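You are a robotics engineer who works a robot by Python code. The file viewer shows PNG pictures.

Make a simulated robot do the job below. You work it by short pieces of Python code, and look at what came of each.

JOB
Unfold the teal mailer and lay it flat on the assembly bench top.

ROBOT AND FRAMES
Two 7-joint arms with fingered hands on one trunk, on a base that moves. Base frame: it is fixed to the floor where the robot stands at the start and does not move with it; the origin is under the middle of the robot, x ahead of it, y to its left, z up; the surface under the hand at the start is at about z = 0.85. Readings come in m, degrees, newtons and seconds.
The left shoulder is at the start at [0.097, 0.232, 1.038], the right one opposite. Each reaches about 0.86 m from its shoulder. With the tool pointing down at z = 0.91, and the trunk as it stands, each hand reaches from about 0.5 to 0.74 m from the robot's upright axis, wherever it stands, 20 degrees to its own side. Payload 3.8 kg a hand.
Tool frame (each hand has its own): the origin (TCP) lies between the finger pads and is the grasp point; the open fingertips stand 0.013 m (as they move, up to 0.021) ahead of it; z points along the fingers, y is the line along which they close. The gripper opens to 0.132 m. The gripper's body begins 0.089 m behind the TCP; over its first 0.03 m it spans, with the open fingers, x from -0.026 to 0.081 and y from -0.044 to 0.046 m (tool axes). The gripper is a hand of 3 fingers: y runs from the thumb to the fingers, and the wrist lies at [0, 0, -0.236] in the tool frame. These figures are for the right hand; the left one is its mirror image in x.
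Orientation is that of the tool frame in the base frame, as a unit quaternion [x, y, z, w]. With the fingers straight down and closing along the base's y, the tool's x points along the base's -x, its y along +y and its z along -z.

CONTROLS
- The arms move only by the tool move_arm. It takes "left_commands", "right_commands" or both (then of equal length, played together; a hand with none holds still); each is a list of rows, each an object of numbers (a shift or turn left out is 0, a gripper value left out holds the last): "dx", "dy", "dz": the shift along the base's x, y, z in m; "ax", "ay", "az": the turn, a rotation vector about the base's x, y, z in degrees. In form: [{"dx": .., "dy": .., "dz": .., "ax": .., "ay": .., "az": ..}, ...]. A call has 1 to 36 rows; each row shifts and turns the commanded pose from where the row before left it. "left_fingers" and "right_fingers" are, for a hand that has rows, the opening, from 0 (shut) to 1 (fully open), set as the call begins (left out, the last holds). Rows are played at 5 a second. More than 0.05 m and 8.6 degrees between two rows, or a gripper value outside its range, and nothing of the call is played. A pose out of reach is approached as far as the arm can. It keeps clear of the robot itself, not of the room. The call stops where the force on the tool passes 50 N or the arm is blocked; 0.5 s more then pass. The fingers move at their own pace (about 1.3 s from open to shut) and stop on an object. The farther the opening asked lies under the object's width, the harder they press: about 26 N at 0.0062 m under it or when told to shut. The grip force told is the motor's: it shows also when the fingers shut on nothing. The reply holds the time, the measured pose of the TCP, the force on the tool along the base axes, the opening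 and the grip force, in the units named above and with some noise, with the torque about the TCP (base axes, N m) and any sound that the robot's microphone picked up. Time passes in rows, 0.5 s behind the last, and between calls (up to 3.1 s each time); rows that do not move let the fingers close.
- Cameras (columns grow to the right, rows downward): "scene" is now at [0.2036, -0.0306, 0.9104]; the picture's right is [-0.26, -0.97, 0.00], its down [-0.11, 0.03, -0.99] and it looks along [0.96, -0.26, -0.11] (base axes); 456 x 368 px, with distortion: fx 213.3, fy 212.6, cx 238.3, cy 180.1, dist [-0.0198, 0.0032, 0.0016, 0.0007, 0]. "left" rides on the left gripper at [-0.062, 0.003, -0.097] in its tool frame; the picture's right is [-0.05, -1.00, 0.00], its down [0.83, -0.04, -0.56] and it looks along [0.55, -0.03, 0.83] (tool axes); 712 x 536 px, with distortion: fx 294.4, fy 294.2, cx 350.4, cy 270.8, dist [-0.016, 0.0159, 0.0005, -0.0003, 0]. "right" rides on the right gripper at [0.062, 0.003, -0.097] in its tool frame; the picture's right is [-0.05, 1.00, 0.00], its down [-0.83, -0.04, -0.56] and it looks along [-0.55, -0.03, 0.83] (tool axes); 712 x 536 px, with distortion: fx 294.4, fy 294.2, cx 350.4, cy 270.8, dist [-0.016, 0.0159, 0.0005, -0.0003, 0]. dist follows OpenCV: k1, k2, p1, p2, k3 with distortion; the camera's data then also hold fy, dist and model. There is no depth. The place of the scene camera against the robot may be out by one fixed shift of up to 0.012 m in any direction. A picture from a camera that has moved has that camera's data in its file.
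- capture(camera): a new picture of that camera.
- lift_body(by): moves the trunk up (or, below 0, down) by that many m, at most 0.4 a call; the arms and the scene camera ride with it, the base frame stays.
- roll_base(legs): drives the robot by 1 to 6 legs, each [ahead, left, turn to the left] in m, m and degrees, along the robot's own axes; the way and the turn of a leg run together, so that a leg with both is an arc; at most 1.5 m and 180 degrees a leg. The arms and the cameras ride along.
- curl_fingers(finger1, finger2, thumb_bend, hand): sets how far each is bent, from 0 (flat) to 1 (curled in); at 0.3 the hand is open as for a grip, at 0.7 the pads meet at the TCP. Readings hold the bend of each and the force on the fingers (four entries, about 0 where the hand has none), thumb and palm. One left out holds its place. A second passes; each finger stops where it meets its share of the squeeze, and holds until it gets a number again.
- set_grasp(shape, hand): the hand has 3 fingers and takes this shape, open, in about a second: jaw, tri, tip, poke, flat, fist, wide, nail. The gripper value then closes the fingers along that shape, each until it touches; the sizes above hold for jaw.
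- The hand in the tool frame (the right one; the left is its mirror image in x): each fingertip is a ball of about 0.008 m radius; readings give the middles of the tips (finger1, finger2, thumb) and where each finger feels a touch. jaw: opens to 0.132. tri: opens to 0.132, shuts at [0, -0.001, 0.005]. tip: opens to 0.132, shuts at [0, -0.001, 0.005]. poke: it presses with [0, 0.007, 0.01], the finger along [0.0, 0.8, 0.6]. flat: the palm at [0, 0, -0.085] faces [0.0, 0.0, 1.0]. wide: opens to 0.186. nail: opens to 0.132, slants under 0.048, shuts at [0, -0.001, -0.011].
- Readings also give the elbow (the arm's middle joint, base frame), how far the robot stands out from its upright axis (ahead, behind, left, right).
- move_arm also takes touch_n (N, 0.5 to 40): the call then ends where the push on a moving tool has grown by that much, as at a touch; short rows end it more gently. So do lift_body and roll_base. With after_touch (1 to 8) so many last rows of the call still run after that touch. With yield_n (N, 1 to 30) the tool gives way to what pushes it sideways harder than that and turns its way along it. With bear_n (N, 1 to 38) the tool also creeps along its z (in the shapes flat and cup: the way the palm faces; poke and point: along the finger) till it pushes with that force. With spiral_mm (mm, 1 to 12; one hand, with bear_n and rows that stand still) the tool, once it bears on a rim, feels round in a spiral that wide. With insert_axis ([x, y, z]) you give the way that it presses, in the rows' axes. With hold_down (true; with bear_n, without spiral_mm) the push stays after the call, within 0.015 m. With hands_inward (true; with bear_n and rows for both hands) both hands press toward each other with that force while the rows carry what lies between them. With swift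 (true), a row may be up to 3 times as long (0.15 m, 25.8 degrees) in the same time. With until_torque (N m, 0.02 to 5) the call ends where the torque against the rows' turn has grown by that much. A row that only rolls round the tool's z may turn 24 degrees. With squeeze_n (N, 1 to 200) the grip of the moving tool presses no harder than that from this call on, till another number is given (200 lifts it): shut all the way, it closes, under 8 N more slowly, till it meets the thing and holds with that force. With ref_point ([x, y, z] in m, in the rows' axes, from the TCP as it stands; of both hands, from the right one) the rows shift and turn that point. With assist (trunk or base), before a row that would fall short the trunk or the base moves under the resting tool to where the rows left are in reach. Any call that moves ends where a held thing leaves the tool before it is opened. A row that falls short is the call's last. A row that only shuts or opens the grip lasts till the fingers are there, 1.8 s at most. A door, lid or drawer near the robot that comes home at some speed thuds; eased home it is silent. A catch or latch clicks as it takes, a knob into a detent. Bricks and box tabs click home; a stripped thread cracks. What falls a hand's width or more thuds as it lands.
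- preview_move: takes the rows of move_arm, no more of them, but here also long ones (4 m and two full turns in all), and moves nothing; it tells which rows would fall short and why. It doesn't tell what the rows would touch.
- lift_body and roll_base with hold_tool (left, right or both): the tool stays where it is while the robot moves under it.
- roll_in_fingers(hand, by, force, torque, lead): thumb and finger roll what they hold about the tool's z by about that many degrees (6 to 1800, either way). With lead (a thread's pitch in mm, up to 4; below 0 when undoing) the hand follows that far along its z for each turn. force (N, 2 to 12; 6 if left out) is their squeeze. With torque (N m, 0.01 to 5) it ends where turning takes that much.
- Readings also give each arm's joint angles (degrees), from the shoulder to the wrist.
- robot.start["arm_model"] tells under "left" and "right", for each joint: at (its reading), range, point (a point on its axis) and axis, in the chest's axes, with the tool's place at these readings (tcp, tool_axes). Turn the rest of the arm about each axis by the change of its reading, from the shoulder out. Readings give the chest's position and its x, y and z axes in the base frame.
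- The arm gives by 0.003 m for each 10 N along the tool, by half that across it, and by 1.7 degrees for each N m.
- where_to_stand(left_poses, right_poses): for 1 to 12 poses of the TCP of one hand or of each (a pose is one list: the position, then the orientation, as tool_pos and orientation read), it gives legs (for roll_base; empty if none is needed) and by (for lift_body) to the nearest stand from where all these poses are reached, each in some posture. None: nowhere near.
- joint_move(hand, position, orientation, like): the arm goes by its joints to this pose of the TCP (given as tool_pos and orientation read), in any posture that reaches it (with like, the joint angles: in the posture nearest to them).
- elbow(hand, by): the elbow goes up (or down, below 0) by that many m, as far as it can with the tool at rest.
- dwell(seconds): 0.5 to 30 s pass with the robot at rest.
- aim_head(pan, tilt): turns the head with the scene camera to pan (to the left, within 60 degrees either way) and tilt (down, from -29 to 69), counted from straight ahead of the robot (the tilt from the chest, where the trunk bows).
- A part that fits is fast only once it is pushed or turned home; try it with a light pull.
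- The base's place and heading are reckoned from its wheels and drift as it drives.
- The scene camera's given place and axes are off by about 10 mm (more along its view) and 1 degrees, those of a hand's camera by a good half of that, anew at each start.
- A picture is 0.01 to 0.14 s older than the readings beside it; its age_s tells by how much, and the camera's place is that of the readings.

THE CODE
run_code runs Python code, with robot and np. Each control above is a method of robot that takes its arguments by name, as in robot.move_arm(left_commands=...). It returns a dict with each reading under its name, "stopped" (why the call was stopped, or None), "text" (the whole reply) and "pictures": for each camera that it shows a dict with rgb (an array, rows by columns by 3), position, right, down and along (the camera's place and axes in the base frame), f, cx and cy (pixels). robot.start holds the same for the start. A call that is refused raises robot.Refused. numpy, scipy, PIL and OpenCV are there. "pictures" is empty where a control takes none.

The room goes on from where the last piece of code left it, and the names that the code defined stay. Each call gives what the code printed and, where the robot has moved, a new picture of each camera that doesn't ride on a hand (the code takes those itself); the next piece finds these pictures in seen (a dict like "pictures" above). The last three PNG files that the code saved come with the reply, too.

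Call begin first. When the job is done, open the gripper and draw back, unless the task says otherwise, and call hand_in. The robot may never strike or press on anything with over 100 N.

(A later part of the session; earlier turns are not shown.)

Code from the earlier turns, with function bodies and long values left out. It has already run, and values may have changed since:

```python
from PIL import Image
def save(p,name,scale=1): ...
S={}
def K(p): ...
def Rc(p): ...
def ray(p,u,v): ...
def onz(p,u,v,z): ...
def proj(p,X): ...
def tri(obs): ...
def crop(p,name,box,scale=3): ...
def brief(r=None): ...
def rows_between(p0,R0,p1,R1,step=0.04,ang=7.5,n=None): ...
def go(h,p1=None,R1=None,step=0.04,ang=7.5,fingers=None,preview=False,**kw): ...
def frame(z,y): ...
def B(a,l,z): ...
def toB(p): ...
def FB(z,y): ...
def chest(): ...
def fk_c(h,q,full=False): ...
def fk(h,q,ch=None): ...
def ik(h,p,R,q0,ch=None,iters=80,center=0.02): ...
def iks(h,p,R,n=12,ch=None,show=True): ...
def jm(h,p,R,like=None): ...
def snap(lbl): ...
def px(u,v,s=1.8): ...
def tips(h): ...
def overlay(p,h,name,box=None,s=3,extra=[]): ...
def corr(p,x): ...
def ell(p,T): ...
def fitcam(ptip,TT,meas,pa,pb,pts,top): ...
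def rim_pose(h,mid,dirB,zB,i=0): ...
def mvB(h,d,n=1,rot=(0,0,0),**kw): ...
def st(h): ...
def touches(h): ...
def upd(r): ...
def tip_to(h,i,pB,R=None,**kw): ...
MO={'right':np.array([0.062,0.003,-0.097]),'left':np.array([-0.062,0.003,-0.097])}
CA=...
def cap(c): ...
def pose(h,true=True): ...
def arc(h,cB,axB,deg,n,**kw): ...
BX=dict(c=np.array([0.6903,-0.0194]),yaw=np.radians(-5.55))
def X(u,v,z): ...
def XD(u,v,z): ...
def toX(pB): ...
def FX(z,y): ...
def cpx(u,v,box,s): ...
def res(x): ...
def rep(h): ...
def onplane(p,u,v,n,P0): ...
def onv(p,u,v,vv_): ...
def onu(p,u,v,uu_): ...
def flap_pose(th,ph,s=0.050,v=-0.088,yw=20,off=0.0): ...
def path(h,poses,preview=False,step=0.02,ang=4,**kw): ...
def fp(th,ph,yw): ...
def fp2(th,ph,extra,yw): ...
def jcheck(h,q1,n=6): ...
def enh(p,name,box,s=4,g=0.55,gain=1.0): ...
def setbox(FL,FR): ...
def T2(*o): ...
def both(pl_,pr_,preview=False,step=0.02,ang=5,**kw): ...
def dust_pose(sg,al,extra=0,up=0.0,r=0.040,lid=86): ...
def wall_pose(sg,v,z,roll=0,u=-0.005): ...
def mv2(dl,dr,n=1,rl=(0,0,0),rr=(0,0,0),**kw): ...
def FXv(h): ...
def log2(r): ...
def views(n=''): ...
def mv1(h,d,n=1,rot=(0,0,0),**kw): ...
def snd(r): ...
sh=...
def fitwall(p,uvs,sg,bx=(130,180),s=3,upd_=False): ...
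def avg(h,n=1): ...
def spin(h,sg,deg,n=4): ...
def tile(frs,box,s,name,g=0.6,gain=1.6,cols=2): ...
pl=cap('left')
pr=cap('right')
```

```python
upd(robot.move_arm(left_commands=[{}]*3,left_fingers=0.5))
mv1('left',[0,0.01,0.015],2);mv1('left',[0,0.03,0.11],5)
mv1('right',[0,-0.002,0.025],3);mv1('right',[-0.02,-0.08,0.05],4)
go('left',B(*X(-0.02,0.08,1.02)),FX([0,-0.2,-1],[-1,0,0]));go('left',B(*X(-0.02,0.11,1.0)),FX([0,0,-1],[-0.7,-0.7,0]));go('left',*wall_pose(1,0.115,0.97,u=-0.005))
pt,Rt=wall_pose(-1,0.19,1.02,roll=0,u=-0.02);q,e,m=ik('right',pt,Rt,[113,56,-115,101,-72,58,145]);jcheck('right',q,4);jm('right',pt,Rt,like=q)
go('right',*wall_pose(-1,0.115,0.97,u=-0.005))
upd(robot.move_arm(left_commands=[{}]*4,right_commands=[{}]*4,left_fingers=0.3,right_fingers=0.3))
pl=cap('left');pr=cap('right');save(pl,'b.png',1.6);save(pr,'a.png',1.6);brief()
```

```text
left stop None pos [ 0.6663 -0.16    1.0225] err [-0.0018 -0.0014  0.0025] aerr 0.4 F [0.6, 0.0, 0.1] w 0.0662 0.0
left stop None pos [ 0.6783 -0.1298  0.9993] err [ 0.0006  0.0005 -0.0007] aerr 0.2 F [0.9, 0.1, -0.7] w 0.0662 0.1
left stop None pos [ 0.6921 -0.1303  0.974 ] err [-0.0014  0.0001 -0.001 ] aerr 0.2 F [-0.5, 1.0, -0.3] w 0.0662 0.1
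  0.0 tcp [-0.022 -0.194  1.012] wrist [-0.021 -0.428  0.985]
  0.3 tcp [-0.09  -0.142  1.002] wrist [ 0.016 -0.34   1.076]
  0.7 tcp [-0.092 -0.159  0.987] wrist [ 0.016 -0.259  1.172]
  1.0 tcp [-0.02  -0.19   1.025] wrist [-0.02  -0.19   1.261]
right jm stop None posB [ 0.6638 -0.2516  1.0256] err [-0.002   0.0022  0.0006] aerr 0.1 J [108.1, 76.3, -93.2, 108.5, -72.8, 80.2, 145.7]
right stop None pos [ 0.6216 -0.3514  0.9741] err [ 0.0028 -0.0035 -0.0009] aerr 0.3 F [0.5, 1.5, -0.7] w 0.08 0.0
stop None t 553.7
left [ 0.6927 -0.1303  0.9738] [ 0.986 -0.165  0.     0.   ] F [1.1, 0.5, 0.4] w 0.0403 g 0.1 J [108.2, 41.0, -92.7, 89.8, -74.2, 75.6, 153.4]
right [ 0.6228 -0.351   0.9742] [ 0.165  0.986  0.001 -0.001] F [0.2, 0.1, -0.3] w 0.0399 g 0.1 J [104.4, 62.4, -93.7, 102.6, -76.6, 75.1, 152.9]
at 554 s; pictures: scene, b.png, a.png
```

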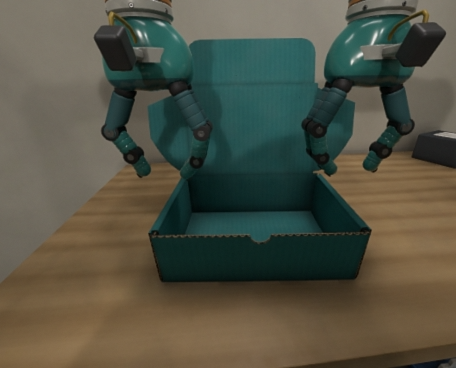

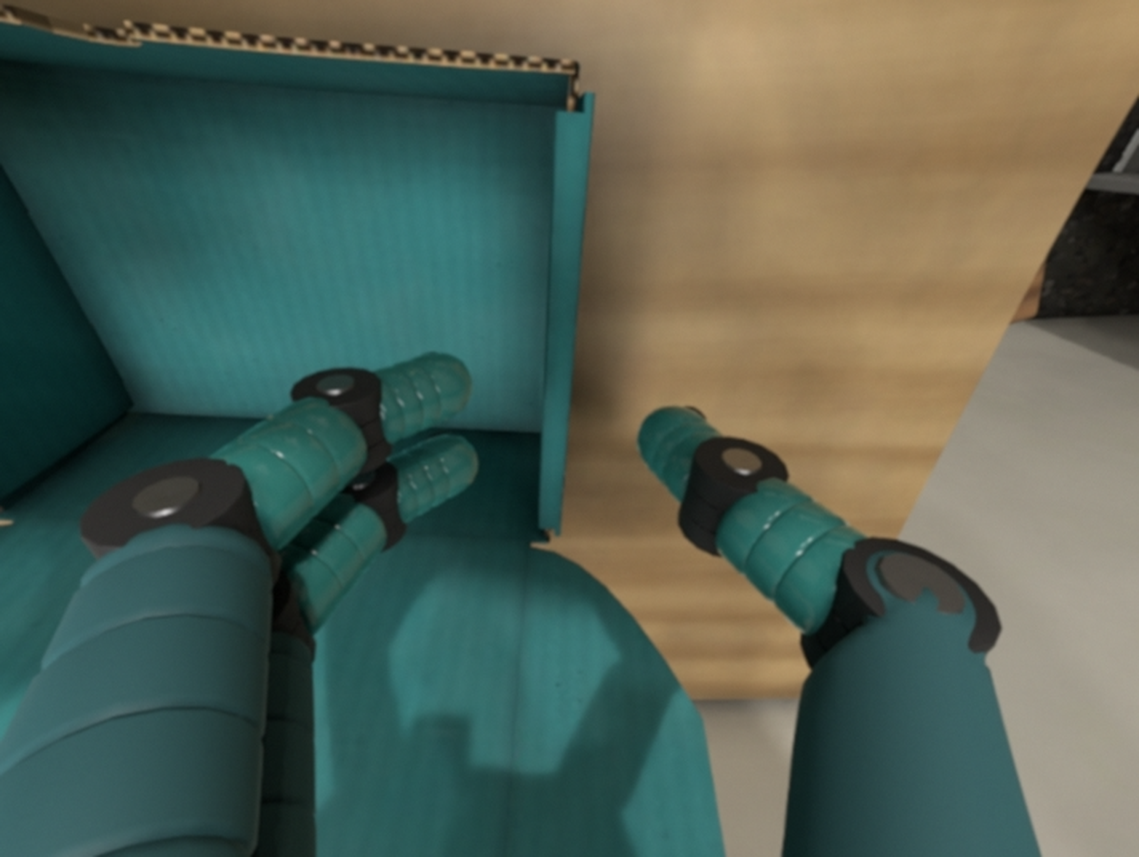

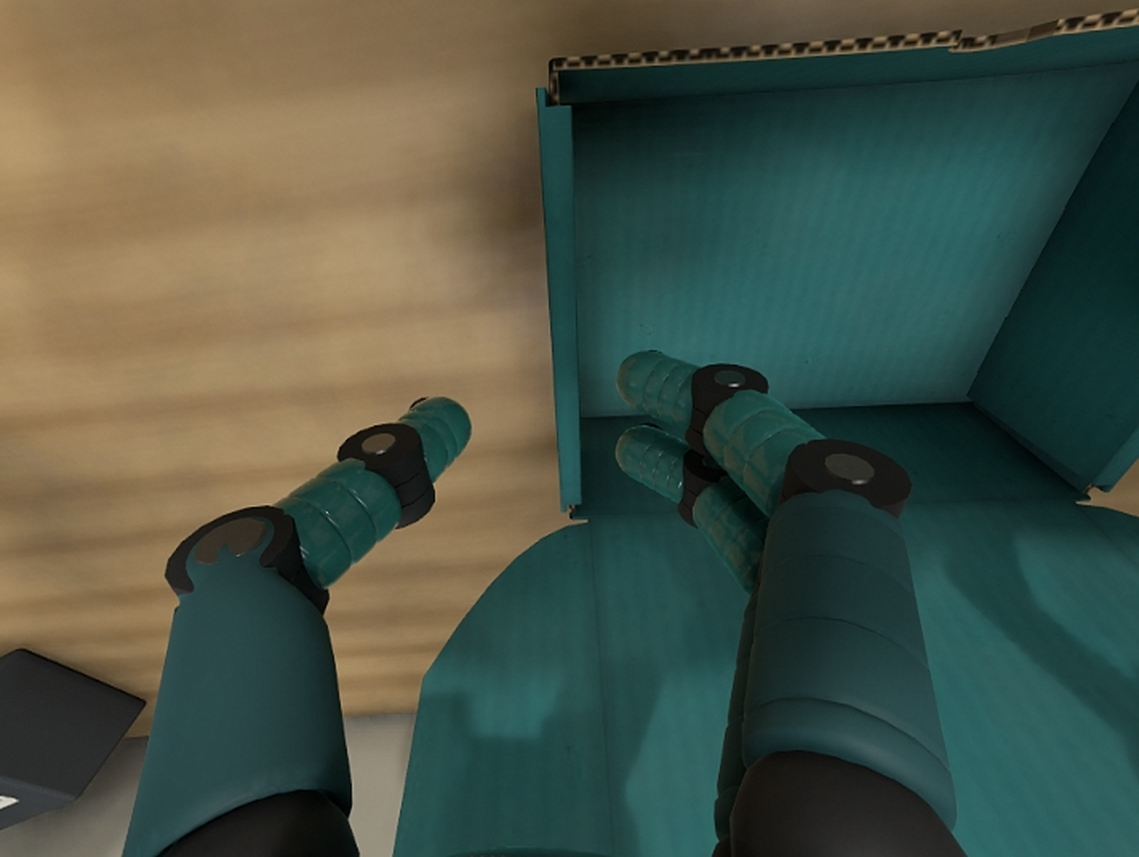

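```python
import inspect
print(BX)
pl=cap('left'); pr=cap('right')
save(pl,'l.png',1.6); save(pr,'r.png',1.6)
brief()
```

```text
{'c': array([ 0.7004, -0.0652]), 'yaw': np.float64(-0.07458635572122566)}
stop None t 553.7
left [ 0.6927 -0.1303  0.9738] [ 0.986 -0.165  0.     0.   ] F [1.1, 0.5, 0.4] w 0.0403 g 0.1 J [108.2, 41.0, -92.7, 89.8, -74.2, 75.6, 153.4]
right [ 0.6228 -0.351   0.9742] [ 0.165  0.986  0.001 -0.001] F [0.2, 0.1, -0.3] w 0.0399 g 0.1 J [104.4, 62.4, -93.7, 102.6, -76.6, 75.1, 152.9]
at 554 s; pictures: l.png, r.png
```

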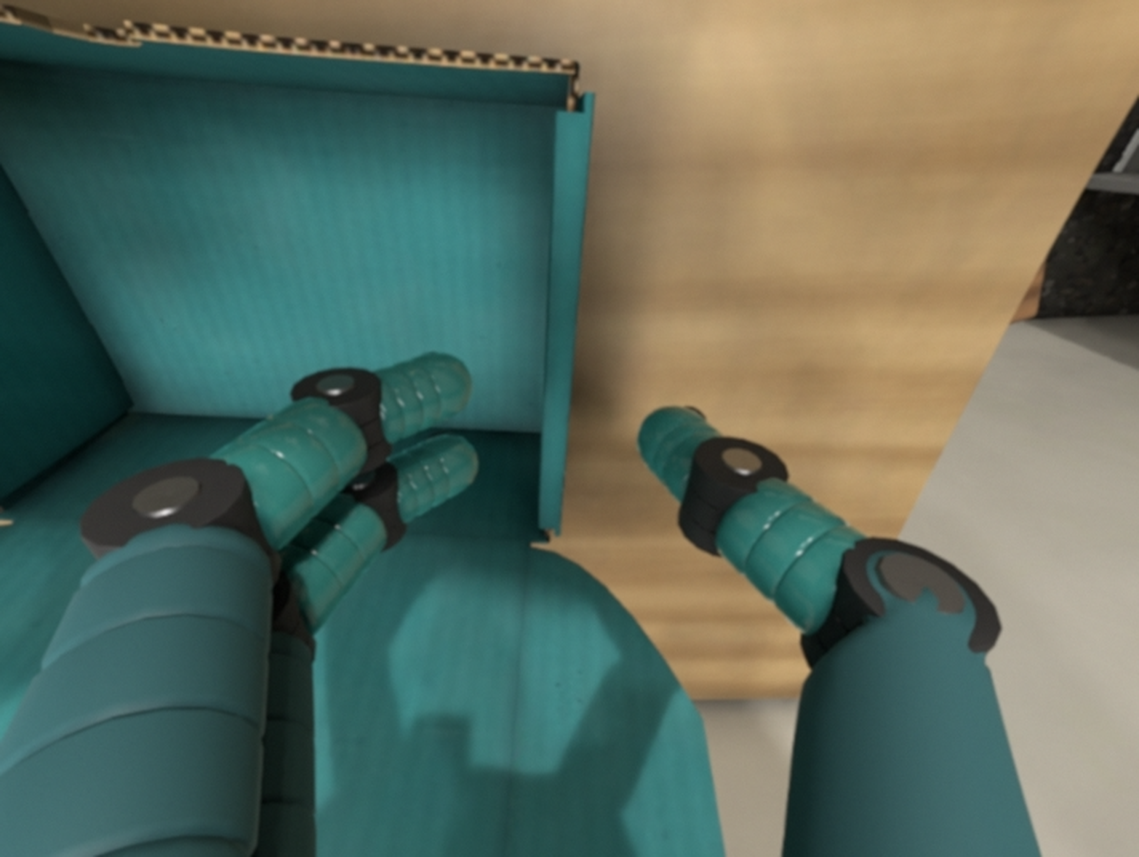

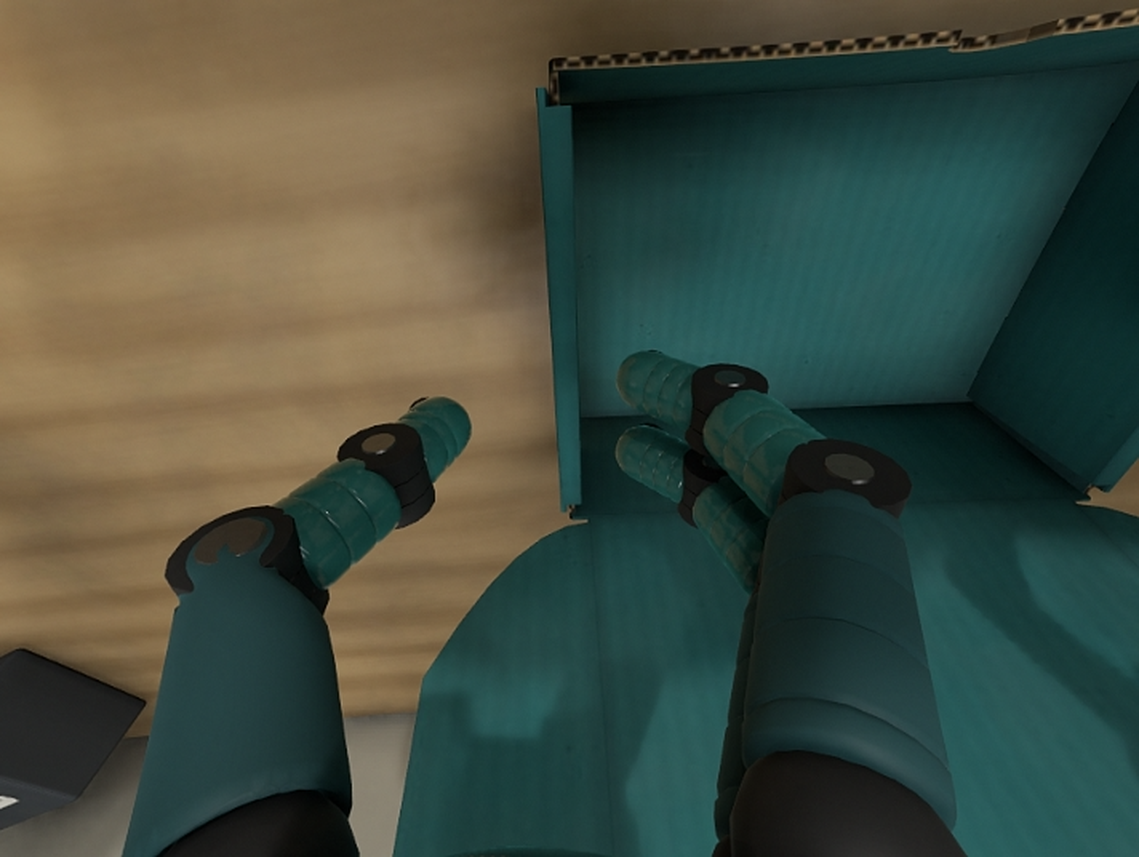

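```python
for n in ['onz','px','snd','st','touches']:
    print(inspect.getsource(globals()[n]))
FL=onz(pl,px(595,94,1.6),0.925);FR=onz(pr,px(536,88,1.6),0.925)
print(FL,FR)
```

```text
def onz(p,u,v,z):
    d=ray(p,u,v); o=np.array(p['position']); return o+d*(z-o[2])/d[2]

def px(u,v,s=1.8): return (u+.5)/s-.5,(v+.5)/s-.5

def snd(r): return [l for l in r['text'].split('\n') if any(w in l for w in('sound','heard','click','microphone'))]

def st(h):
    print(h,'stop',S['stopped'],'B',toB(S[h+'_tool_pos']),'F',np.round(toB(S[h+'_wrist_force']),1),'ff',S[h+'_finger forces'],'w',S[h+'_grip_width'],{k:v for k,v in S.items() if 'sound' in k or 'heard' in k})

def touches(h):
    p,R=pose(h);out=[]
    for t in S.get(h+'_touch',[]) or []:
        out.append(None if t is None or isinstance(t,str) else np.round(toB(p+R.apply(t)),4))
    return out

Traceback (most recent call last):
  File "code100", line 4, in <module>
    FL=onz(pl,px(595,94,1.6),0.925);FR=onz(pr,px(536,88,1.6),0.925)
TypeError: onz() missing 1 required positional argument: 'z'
at 554 s; pictures: none, as the robot has not moved
```

```python
FL=toB(onz(pl,*px(595,94,1.6),0.925));FR=toB(onz(pr,*px(536,88,1.6),0.925))
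print(FL,FR);setbox(FL,FR)
r=both([wall_pose(1,0.113,0.94),wall_pose(1,0.113,0.9185)],[wall_pose(-1,0.113,0.94),wall_pose(-1,0.113,0.9185)])
rep('left');rep('right')
for k in range(9):
    d=0.003 if k<3 else 0.002
    r=mv2((0,d,0),(0,-d,0));log2(r)
    if abs(FXv('left')[1])>12 and abs(FXv('right')[1])>12:break
rep('left');rep('right')
pl=cap('left'); pr=cap('right')
save(pl,'l.png',1.6); save(pr,'r.png',1.6)
```

```text
[0.6352 0.0605 0.925 ] [ 0.6135 -0.176   0.925 ]
box [ 0.6995 -0.0647] -5.2249610466773495 L 0.23752621969453294
  err [-0.0008  0.0025 -0.0003] aerr 0.4 [103.9, 39.1, -95.0, 89.4, -78.2, 71.4, 153.6]
left stop None B [0.705  0.0514 0.9241] F [ 0.8 -0.5  0.5] ff [0.1, 0.0, 0.0, 0.1, 0.1, 0.0] w 0.0401 {}
  err [-0.0007  0.0004 -0.0017] aerr 0.3 [99.8, 60.0, -95.8, 103.8, -81.7, 70.1, 157.2]
right stop None B [ 0.6841 -0.178   0.9205] F [ 0.1 -0.4 -0.2] ff [0.0, 0.1, 0.1, 0.0, 0.0, 0.0] w 0.0404 {}
  tips [[-0.0184, 0.0873, 0.9185], [0.0061, 0.0874, 0.9182], [-0.0063, 0.1449, 0.919]] touch []
  tips [[-0.0174, -0.0855, 0.9167], [0.0058, -0.0848, 0.917], [-0.0063, -0.1408, 0.9177]] touch []
[-0.0052  0.0896  0.9193] [-0.3 -0.   0.1] [-0.0061 -0.0887  0.9181] [-0.1 -0.3 -0.2]  []
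[-0.0064  0.0924  0.9196] [-0.2  0.1  0.1] [-0.0071 -0.0924  0.9173] [ 0.2 -0.2  0.4]  []
[-0.0062  0.0967  0.9193] [ 0.2 -0.4  0.1] [-0.0061 -0.0951  0.917 ] [0.  0.2 0.1]  []
[-0.0065  0.0981  0.9196] [-0.2 -0.2 -0.1] [-0.0069 -0.0958  0.9181] [ 0.2  0.2 -0.2]  []
[-0.0066  0.1002  0.9198] [ 0.2  0.1 -0.2] [-0.0063 -0.0984  0.9188] [-0.2  0.   0. ]  []
[-0.0066  0.101   0.9199] [ 0.  -0.6 -0.2] [-0.0064 -0.0984  0.919 ] [-0.1  0.5  0. ]  []
[-0.0064  0.1019  0.9196] [ 0.3 -2.1  0.4] [-0.0058 -0.1     0.916 ] [0.1 2.2 0.8]  []
[-0.0076  0.1036  0.919 ] [ 0.5 -4.9 -0.4] [-0.0057 -0.1007  0.9182] [-0.8  5.1  1.9]  []
[-0.0065  0.1038  0.9215] [-0.4 -7.8 -0.8] [-0.0068 -0.1011  0.9185] [0.1 8.  0.1]  []
  tips [[-0.0188, 0.1039, 0.9214], [0.0059, 0.1037, 0.9216], [-0.007, 0.1625, 0.9215]] touch [[-0.0188, 0.109, 0.9207], [0.0045, 0.1102, 0.9213], None]
  tips [[-0.0193, -0.1014, 0.9174], [0.0056, -0.1007, 0.9195], [-0.0081, -0.159, 0.9197]] touch [[-0.018, -0.1075, 0.9181], [0.0043, -0.1064, 0.9182], None]
at 563 s; pictures: scene, l.png, r.png
```

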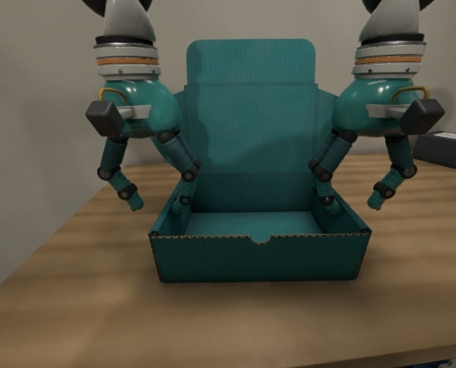

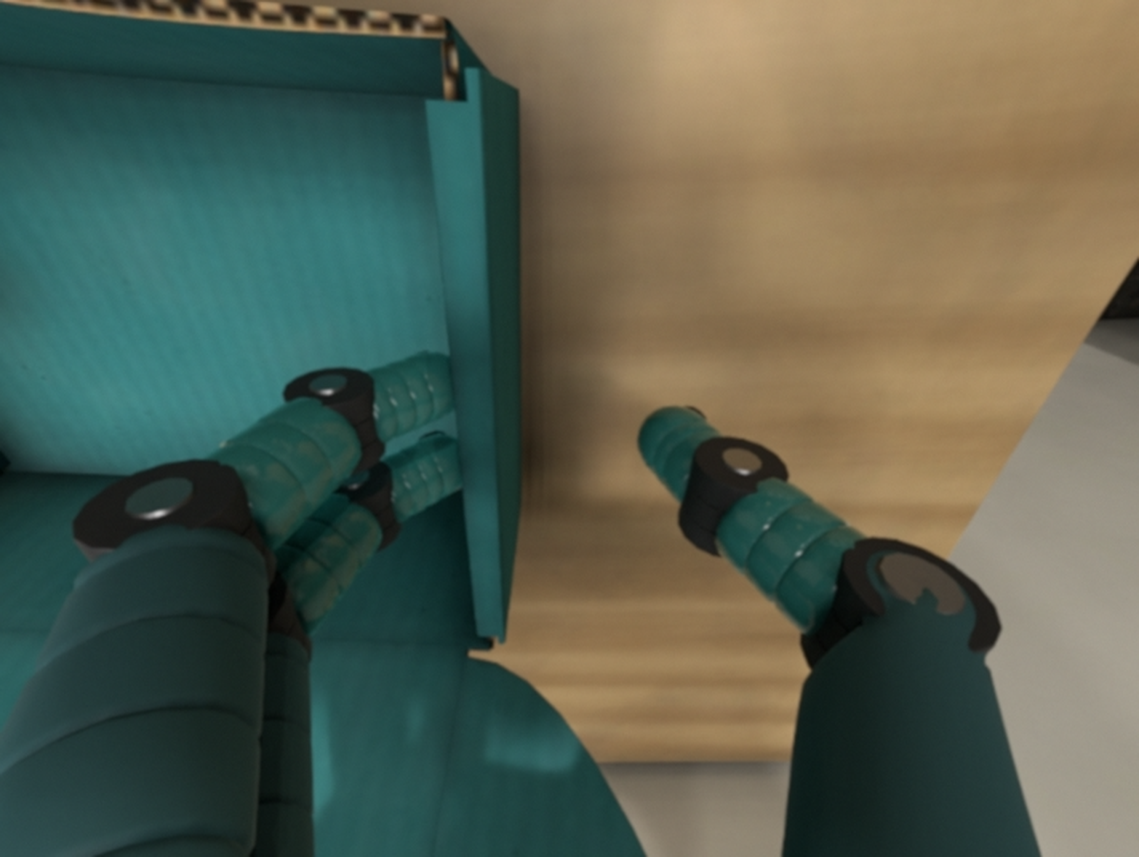

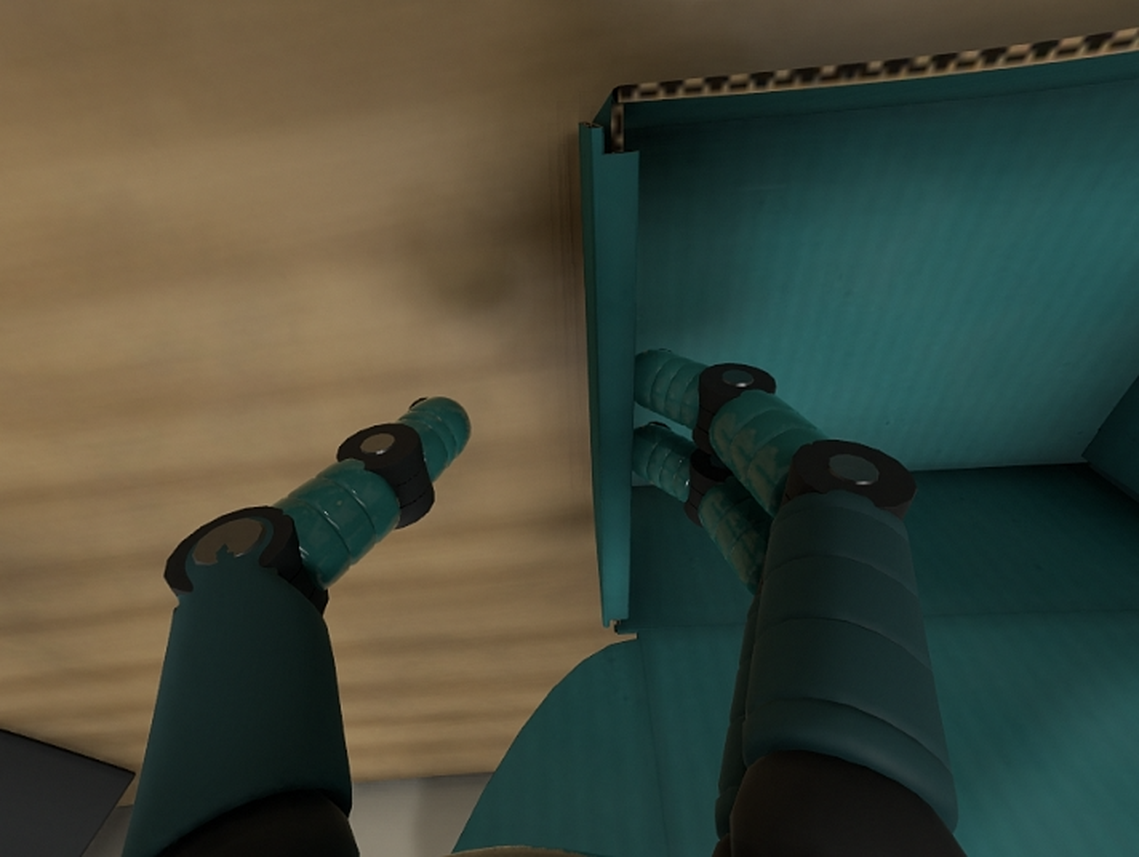

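```python
pl8,pr8=pl,pr
for k in range(7):
    r=mv2((0,0.002,0),(0,-0.002,0));log2(r)
    if abs(FXv('left')[1])>19 or r['stopped']:break
rep('left');rep('right')
pl=cap('left'); pr=cap('right')
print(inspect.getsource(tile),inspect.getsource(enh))
def duo(ps,box,s,name,g=0.7):
    ims=[]
    for p in ps:
        a=(255*(p['rgb']/255.)**g).astype(np.uint8)
        ims.append(Image.fromarray(a).crop(box).resize(((box[2]-box[0])*s,(box[3]-box[1])*s),Image.BICUBIC))
    o=Image.new('RGB',(sum(i.width for i in ims),ims[0].height));x=0
    for i in ims:o.paste(i,(x,0));x+=i.width
    o.save(name)
duo([pr8,pr],(345,35,425,125),7,'a.png');duo([pl8,pl],(245,0,335,90),7,'b.png')
```

```text
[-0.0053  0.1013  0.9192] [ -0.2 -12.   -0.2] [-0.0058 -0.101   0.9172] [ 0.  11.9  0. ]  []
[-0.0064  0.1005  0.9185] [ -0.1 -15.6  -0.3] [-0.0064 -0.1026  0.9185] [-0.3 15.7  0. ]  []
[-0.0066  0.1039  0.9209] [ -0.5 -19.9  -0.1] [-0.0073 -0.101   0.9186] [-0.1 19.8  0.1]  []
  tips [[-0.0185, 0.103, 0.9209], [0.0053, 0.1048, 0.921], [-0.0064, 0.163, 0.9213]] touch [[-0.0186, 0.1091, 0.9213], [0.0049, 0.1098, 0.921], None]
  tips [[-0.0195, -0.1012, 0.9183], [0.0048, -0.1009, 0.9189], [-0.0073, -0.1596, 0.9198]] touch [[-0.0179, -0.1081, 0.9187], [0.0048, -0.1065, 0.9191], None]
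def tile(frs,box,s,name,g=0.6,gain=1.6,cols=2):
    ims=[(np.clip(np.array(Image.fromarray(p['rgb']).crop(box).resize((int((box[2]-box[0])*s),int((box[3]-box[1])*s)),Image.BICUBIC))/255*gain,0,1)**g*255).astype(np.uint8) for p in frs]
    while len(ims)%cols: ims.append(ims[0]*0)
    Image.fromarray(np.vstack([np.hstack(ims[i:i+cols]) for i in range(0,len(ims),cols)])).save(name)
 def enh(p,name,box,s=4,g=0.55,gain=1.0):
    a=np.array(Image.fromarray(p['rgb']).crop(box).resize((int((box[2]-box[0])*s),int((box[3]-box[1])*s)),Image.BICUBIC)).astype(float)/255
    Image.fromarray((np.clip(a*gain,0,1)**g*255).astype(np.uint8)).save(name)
at 566 s; pictures: scene, a.png, b.png
```

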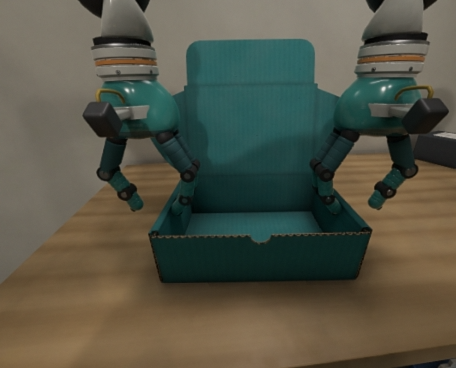

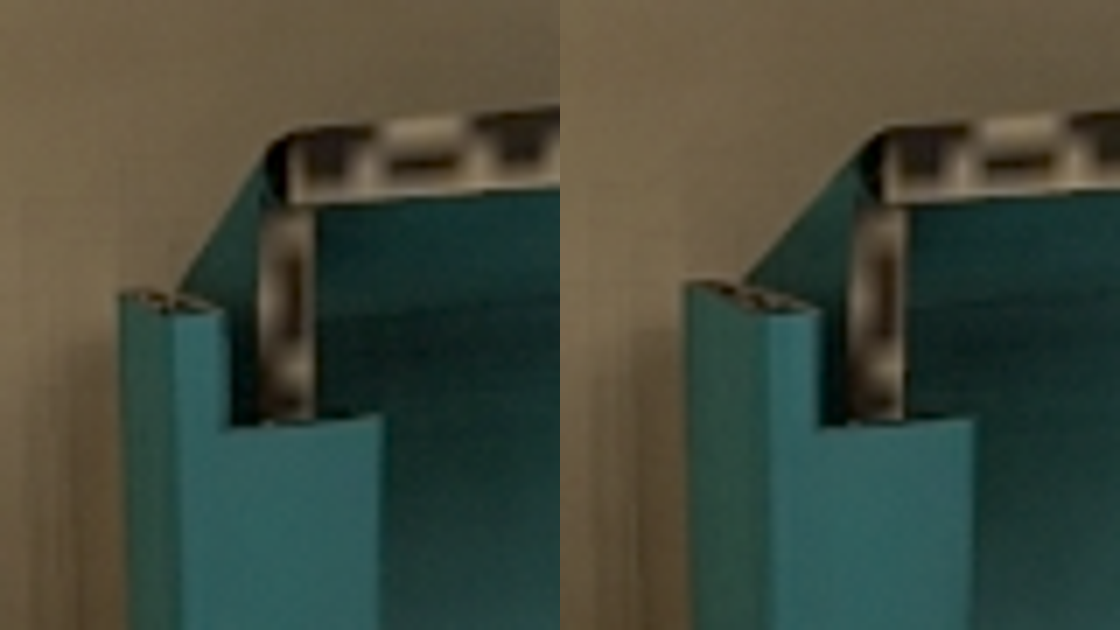

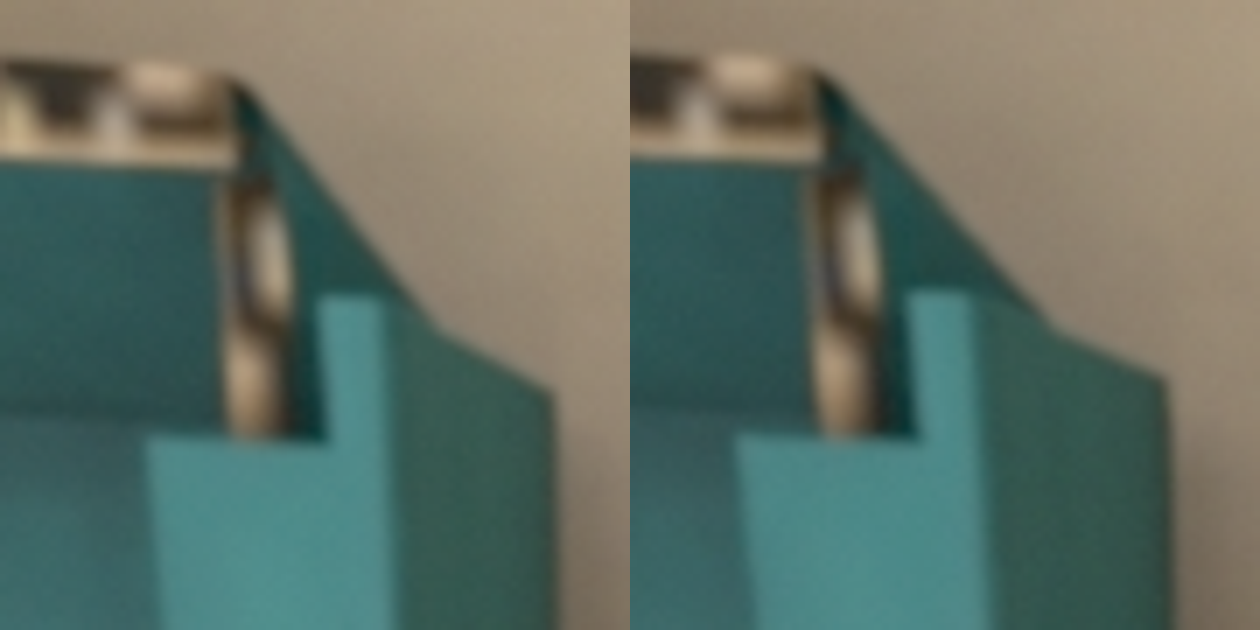

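```python
for k in range(4):
    r=mv2((0,0.002,0),(0,-0.002,0));log2(r)
    if abs(FXv('left')[1])>29 or r['stopped']:break
pl2=cap('left'); pr2=cap('right')
duo([pr,pr2],(345,35,425,125),7,'a.png')
print(r['text'])
r=mv2((0,-0.028,0),(0,0.028,0),n=4);log2(r)
```

```text
[-0.0059  0.1028  0.9197] [  0.  -23.1  -0.6] [-0.0076 -0.1017  0.9204] [ 0.1 23.  -0.2]  []
[-0.0062  0.1011  0.9219] [  0.4 -27.1  -1. ] [-0.0082 -0.1036  0.9193] [-0.6 27.  -0.2]  []
[-0.0067  0.1026  0.9221] [  0.4 -31.2  -0.7] [-0.007  -0.1026  0.9207] [-0.5 30.9  0.2]  []
clock: 569.5
left_tool_pos: [0.7009, -0.1122, 0.9258]
left_orientation: [0.984, -0.176, -0.001, 0.012]
left_wrist_force: [-10.8, -29.8, -0.1]
left_mean force: [-10.26, -29.51, -0.7]
left_moment: [-0.11, 0.05, 0.06]
left_grip_width: 0.0411
left_grip_force: 0.2
left_shape: jaw
left_bend: [0.57, 0.57, 0.58]
left_finger forces: [16.4, 14.6, 0.0, 0.1, 0.0, 0.0]
left_fingertips: [[-0.0129, 0.0302, 0.0051], [0.012, 0.0285, 0.0048], [-0.0001, -0.0295, 0.0042]]
left_touch: [[-0.0124, 0.0249, 0.0051], [0.0114, 0.024, 0.005], -]
left_joint angles: [103.0, 42.6, -94.8, 91.5, -78.2, 70.3, 151.2]
left_elbow: [0.6299, 0.1704, 1.2501]
right_tool_pos: [0.6103, -0.364, 0.925]
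right_orientation: [0.169, 0.985, 0.009, 0.004]
right_wrist_force: [9.9, 29.6, -0.2]
right_mean force: [10.12, 29.24, 0.21]
right_moment: [0.15, -0.06, 0.02]
right_grip_width: 0.0409
right_grip_force: 0.0
right_shape: jaw
right_bend: [0.57, 0.57, 0.58]
right_finger forces: [14.7, 16.4, 0.0, 0.0, 0.0, 0.1]
right_fingertips: [[0.0119, 0.0297, 0.0049], [-0.0125, 0.0306, 0.0049], [0.0005, -0.0282, 0.0041]]
right_touch: [[0.0111, 0.0246, 0.0051], [-0.0119, 0.0252, 0.0054], -]
right_joint angles: [99.6, 63.8, -96.7, 105.5, -81.3, 68.5, 154.1]
right_elbow: [0.3857, -0.5444, 1.2565]
left joints allow a turn about the tool's z of: [320.0, -20.0]
right joints allow a turn about the tool's z of: [20.0, -320.0]
trunk travel left (down, up): [-0.477, 0.004]
robot x, y, heading: [0.2241, -0.0557, -14.9]
stands out: [0.522, 0.28, 0.396, 0.506]
chest position: [0.2105, -0.0527, 1.1797]
chest axes: [[0.9575, -0.2508, -0.1427], [0.2534, 0.9674, 0.0], [0.138, -0.0362, 0.9898]]
head pan, tilt: [-5.9, 25.1]
[-0.0065  0.0917  0.9175] [ 0.1 -3.  -0.2] [-0.0058 -0.09    0.9188] [-0.1  3.  -0.1]  []
at 572 s; pictures: scene, a.png
```

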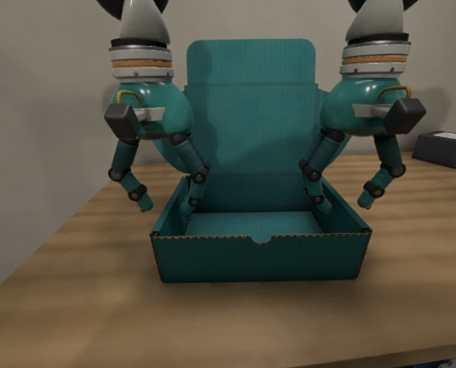

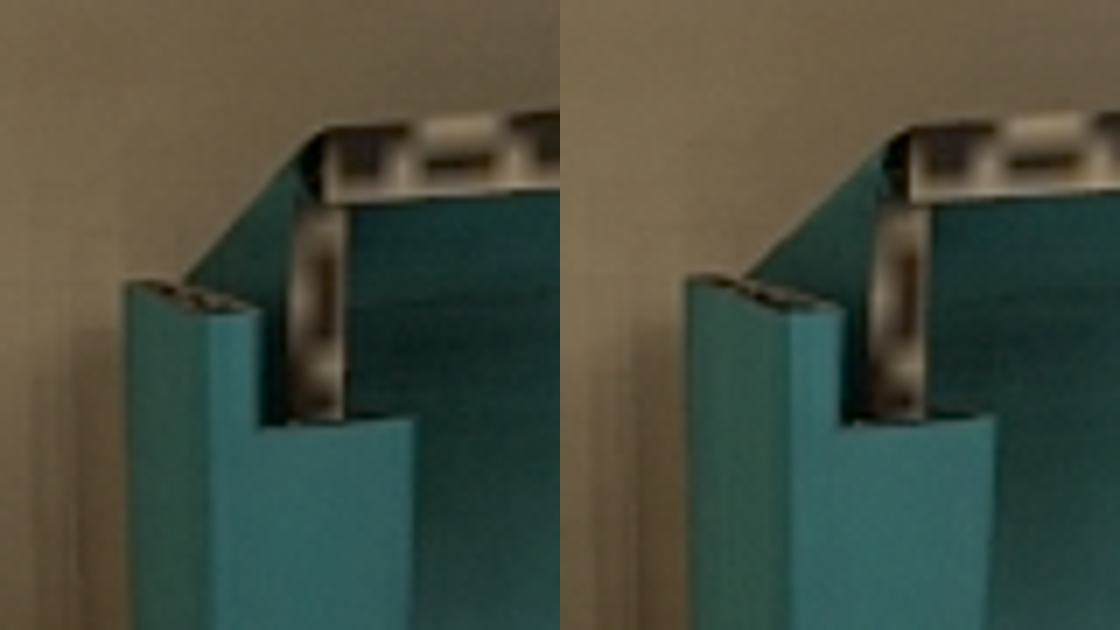

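```python
r=mv2((0,-0.006,0),(0,0.006,0),n=1);log2(r)
r=mv2((0,0,0.07),(0,0,0.07),n=4);log2(r)
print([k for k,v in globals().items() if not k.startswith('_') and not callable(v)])
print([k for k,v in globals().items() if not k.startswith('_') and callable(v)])
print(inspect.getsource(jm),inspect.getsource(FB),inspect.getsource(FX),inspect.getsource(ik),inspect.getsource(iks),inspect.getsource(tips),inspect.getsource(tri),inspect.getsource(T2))
print(MO,CA)
```

```text
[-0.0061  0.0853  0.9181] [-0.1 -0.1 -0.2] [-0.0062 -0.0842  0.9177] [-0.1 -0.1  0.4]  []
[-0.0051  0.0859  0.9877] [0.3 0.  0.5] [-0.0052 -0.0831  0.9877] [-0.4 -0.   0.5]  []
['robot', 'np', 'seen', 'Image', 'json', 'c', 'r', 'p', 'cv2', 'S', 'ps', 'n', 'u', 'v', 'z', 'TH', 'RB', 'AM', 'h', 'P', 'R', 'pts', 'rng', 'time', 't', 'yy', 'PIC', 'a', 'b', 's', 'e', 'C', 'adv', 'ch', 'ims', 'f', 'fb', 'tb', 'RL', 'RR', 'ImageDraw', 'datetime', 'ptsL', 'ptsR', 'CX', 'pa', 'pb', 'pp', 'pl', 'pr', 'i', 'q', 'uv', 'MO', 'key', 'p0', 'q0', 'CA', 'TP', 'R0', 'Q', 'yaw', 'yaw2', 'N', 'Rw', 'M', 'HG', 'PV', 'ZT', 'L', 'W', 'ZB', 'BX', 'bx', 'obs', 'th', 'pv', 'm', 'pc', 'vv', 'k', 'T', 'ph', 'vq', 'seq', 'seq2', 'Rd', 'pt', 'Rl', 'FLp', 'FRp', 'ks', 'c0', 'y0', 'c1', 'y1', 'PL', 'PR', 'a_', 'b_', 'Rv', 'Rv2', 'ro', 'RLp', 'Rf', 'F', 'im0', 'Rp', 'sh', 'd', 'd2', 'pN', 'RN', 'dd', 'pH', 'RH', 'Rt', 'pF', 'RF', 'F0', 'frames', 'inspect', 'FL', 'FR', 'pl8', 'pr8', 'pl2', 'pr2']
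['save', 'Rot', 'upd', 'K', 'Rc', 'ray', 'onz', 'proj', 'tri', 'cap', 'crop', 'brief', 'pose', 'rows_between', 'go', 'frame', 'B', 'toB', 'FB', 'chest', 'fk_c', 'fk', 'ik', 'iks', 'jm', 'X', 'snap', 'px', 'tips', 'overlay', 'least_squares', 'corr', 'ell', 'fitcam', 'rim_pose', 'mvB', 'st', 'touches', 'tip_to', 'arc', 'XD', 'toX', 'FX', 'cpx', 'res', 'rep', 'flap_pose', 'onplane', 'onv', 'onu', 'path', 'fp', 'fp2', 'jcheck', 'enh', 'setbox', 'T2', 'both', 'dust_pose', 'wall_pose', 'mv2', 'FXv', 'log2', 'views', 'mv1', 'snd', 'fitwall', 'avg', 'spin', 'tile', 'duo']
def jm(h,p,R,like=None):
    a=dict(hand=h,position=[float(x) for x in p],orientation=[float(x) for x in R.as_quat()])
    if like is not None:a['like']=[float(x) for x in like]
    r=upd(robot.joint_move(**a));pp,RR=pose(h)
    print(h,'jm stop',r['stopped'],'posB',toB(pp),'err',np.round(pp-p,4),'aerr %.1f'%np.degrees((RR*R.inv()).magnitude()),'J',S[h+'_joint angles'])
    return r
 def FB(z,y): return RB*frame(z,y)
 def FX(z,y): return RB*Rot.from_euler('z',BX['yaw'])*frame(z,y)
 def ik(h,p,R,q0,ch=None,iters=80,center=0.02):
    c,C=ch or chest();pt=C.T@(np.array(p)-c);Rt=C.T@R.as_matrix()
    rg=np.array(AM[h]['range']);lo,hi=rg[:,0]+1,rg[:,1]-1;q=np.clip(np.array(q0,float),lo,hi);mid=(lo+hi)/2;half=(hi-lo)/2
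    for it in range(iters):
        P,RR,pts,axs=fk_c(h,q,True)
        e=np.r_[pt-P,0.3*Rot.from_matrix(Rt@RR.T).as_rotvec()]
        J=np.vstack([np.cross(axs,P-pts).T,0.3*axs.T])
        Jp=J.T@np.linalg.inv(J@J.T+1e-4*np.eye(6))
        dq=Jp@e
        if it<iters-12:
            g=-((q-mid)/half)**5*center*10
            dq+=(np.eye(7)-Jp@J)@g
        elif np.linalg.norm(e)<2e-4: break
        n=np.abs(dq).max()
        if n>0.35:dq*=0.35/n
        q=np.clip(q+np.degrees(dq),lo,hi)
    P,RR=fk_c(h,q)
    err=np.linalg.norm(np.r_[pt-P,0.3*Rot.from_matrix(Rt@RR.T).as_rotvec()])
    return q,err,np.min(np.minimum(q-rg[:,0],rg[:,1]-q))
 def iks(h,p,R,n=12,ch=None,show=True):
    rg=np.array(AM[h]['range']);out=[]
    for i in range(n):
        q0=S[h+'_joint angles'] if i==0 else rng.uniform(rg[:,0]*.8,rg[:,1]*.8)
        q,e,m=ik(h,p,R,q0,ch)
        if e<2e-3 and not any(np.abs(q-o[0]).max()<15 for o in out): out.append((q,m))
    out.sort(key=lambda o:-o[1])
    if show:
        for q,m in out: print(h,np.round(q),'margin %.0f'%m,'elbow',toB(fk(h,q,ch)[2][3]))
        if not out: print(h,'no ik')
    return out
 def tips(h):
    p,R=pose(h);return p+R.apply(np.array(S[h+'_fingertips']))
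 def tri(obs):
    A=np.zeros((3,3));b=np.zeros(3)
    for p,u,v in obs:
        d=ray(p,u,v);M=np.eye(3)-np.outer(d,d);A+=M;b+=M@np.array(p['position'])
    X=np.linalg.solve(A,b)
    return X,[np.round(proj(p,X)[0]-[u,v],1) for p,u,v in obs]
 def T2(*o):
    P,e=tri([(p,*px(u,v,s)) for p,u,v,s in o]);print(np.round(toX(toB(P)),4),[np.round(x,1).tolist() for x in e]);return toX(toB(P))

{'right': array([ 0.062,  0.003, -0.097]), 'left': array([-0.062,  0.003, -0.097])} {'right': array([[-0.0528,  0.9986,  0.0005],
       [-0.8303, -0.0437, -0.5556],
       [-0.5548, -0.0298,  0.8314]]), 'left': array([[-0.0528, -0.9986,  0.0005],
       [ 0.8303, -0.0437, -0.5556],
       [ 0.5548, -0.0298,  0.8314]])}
at 574 s; pictures: scene
```

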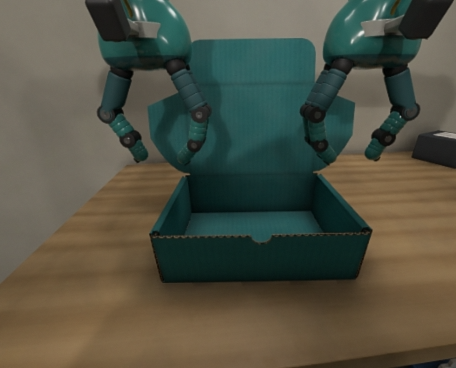

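```python
print(sh, S['left_shape'],S['right_shape'])
t=np.radians(25)
RLv=FX([0,-np.sin(t),-np.cos(t)],[-1,0,0]); pLv=B(*X(-0.04,0.03,1.06))
RRv=FX([0,np.cos(t),-np.sin(t)],[1,0,0])
# thumb tip of left
tgt=pLv+RLv.apply([0,-0.066,0.005])
pRv=tgt-RRv.apply([0.058,0.003,-0.017])
print(toX(toB(pRv)))
iks('left',pLv,RLv);iks('right',pRv,RRv)
tgt2=pLv+RLv.apply([0,0.066,0.005]);pRv2=tgt2-RRv.apply([0.058,0.003,-0.017]);print(toX(toB(pRv2)));iks('right',pRv2,RRv)
```

```text
nail jaw jaw
[0.023  0.0188 0.9957]
left [104.  47. -76.  98. -67.  66.  66.] margin 46 elbow [0.557  0.3447 1.2709]
right [ 44.  38. -19.  96.  99. -70.  41.] margin 45 elbow [ 0.4606 -0.3979  0.9897]
right [  46.   42.  -24.   96.  -77.   65. -140.] margin 32 elbow [ 0.463  -0.4134  1.0067]
right [ 107.   61. -122.   97.   29.   36.  146.] margin 25 elbow [ 0.5197 -0.4095  1.278 ]
right [ 112.   58. -130.   96. -141.  -39.  -40.] margin 17 elbow [ 0.5247 -0.3929  1.295 ]
right [120. -10. 146.  96. 120. 112. 126.] margin 1 elbow [ 0.5346 -0.0667  1.2461]
[-0.109   0.0188  0.9957]
right [ 28.  42. -16. 126.  91. -65.  57.] margin 18 elbow [ 0.3834 -0.4342  0.9571]
right [  42.   64.  -40.  127.  -75.   39. -127.] margin 17 elbow [ 0.4106 -0.4989  1.0701]
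right [ 105.   73. -119.  127.   39.   16.  128.] margin 17 elbow [ 0.473  -0.4634  1.2787]
at 574 s; pictures: none, as the robot has not moved
```

```python
r=mv2((-0.05,0,0.08),(-0.06,-0.04,0.08),n=4)
go('left',B(*X(-0.06,0.06,1.09)),RLv)
pR1=B(*X(-0.05,-0.10,1.06))
q,e,m=ik('right',pR1,RRv,[107,61,-122,97,29,36,146]);print(q,e,m)
jcheck('right',q)
```

```text
left stop None pos [ 0.6237 -0.1597  1.0908] err [-0.0005  0.0035  0.0008] aerr 0.2 F [-0.3, -0.6, 0.1] w 0.0399 0.0
[ 111.8989   89.7453 -121.0546  113.9397    4.5921   41.8941  163.5295] 0.00012746976599131647 8.470499083874216
  0.0 tcp [-0.066 -0.152  1.074] wrist [-0.066 -0.152  1.31 ]
  0.2 tcp [-0.103 -0.132  1.055] wrist [-0.052 -0.18   1.281]
  0.4 tcp [-0.122 -0.109  1.053] wrist [-0.043 -0.211  1.251]
  0.6 tcp [-0.119 -0.09   1.059] wrist [-0.04  -0.245  1.22 ]
  0.8 tcp [-0.092 -0.085  1.065] wrist [-0.042 -0.279  1.19 ]
  1.0 tcp [-0.05 -0.1   1.06] wrist [-0.05  -0.314  1.16 ]
at 579 s; pictures: scene
```

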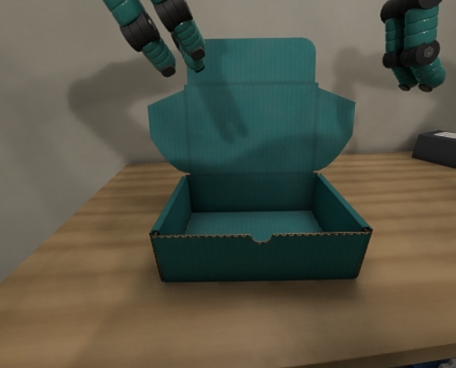

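```python
jm('right',pR1,RRv,q)
pLv=B(*X(-0.07,0.03,1.07))
go('left',pLv,RLv,fingers=0.885)
tgt=pLv+RLv.apply([0,-0.066,0.005]);pRv=tgt-RRv.apply([0.058,0.003,-0.02])
go('right',pRv,RRv)
p=cap('right');overlay(p,'left','a.png',s=1.6)
print(S['left_fingertips'],S['left_bend'])
```

```text
right jm stop None posB [ 0.6398 -0.161   1.0599] err [-0.0012 -0.0011 -0.0001] aerr 0.1 J [108.1, 90.0, -117.0, 113.6, 2.8, 41.9, 165.1]
left stop None pos [ 0.6044 -0.1901  1.0691] err [-0.0002 -0.0021 -0.0009] aerr 0.1 F [0.5, -0.2, 0.3] w 0.1032 0.1
right stop None pos [ 0.6611 -0.2175  1.0052] err [ 0.0001 -0.0001  0.0008] aerr 0.1 F [-0.1, -0.2, -0.6] w 0.04 0.1
[[-0.0121, 0.0666, 0.0048], [0.0122, 0.0666, 0.0049], [0.0001, -0.0682, 0.0041]] [0.34, 0.35, 0.35]
at 583 s; pictures: scene, a.png
```

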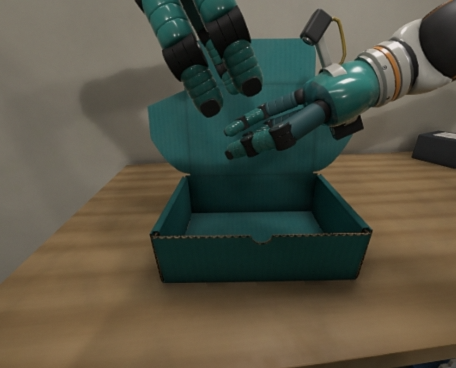

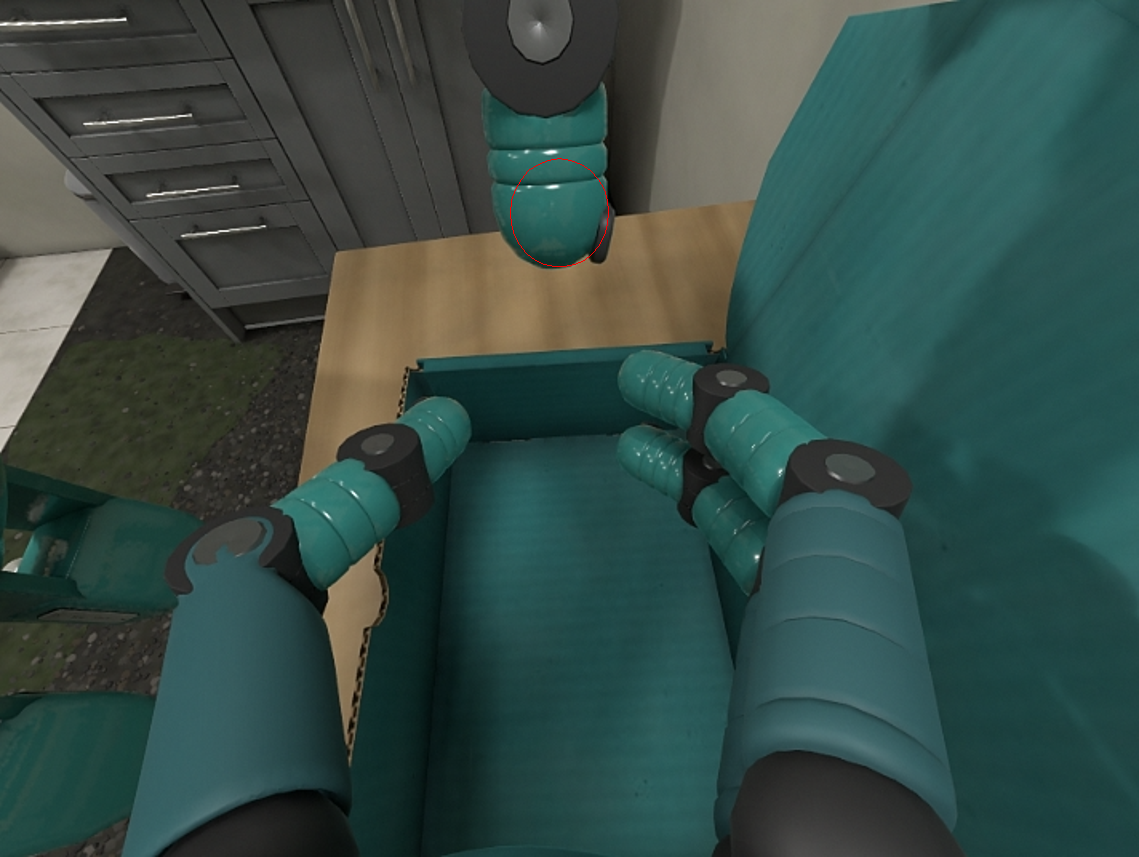

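```python
go('right',pRv-B(*XD(0,0.012,0))-np.array([0,0,0.0]),RRv)
res_={}
def shot(k):
    p=cap('right');res_[k]=(p,np.array(S['left_fingertips']),S['left_bend']);print(k,S['left_fingertips'],S['left_bend'])
for shp,ops in [('jaw',[0.885]),('wide',[0.64]),('nail',[0.92]),('tip',[0.885]),('tri',[0.885])]:
    upd(robot.set_grasp(shape=shp,hand='left'))
    for o in ops:
        upd(robot.move_arm(left_commands=[{}]*3,left_fingers=o));shot((shp,o))
tile([v[0] for v in res_.values()],(280,20,420,190),3,'a.png',g=0.9,gain=1.1,cols=3)
```

```text
right stop None pos [ 0.6557 -0.2299  1.0044] err [-0.0012 -0.0012 -0.0001] aerr 0.2 F [-1.2, 0.2, -0.1] w 0.04 0.0
('jaw', 0.885) [[-0.0122, 0.0658, 0.0056], [0.0124, 0.0661, 0.0062], [0.0004, -0.067, 0.0045]] [0.35, 0.35, 0.36]
('wide', 0.64) [[-0.012, 0.0673, 0.0057], [0.0117, 0.0671, 0.0061], [0.0002, -0.0692, 0.0044]] [0.34, 0.34, 0.34]
('nail', 0.92) [[-0.0117, 0.067, 0.0052], [0.0118, 0.0681, 0.0043], [-0.001, -0.0694, 0.0043]] [0.34, 0.33, 0.34]
('tip', 0.885) [[-0.0121, 0.0651, 0.0046], [0.0119, 0.0654, 0.0051], [0.0003, -0.0659, 0.0038]] [0.35, 0.35, 0.35]
('tri', 0.885) [[-0.0122, 0.0662, 0.006], [0.013, 0.0652, 0.006], [-0.0004, -0.0672, 0.0046]] [0.35, 0.35, 0.36]
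at 596 s; pictures: scene, a.png
```

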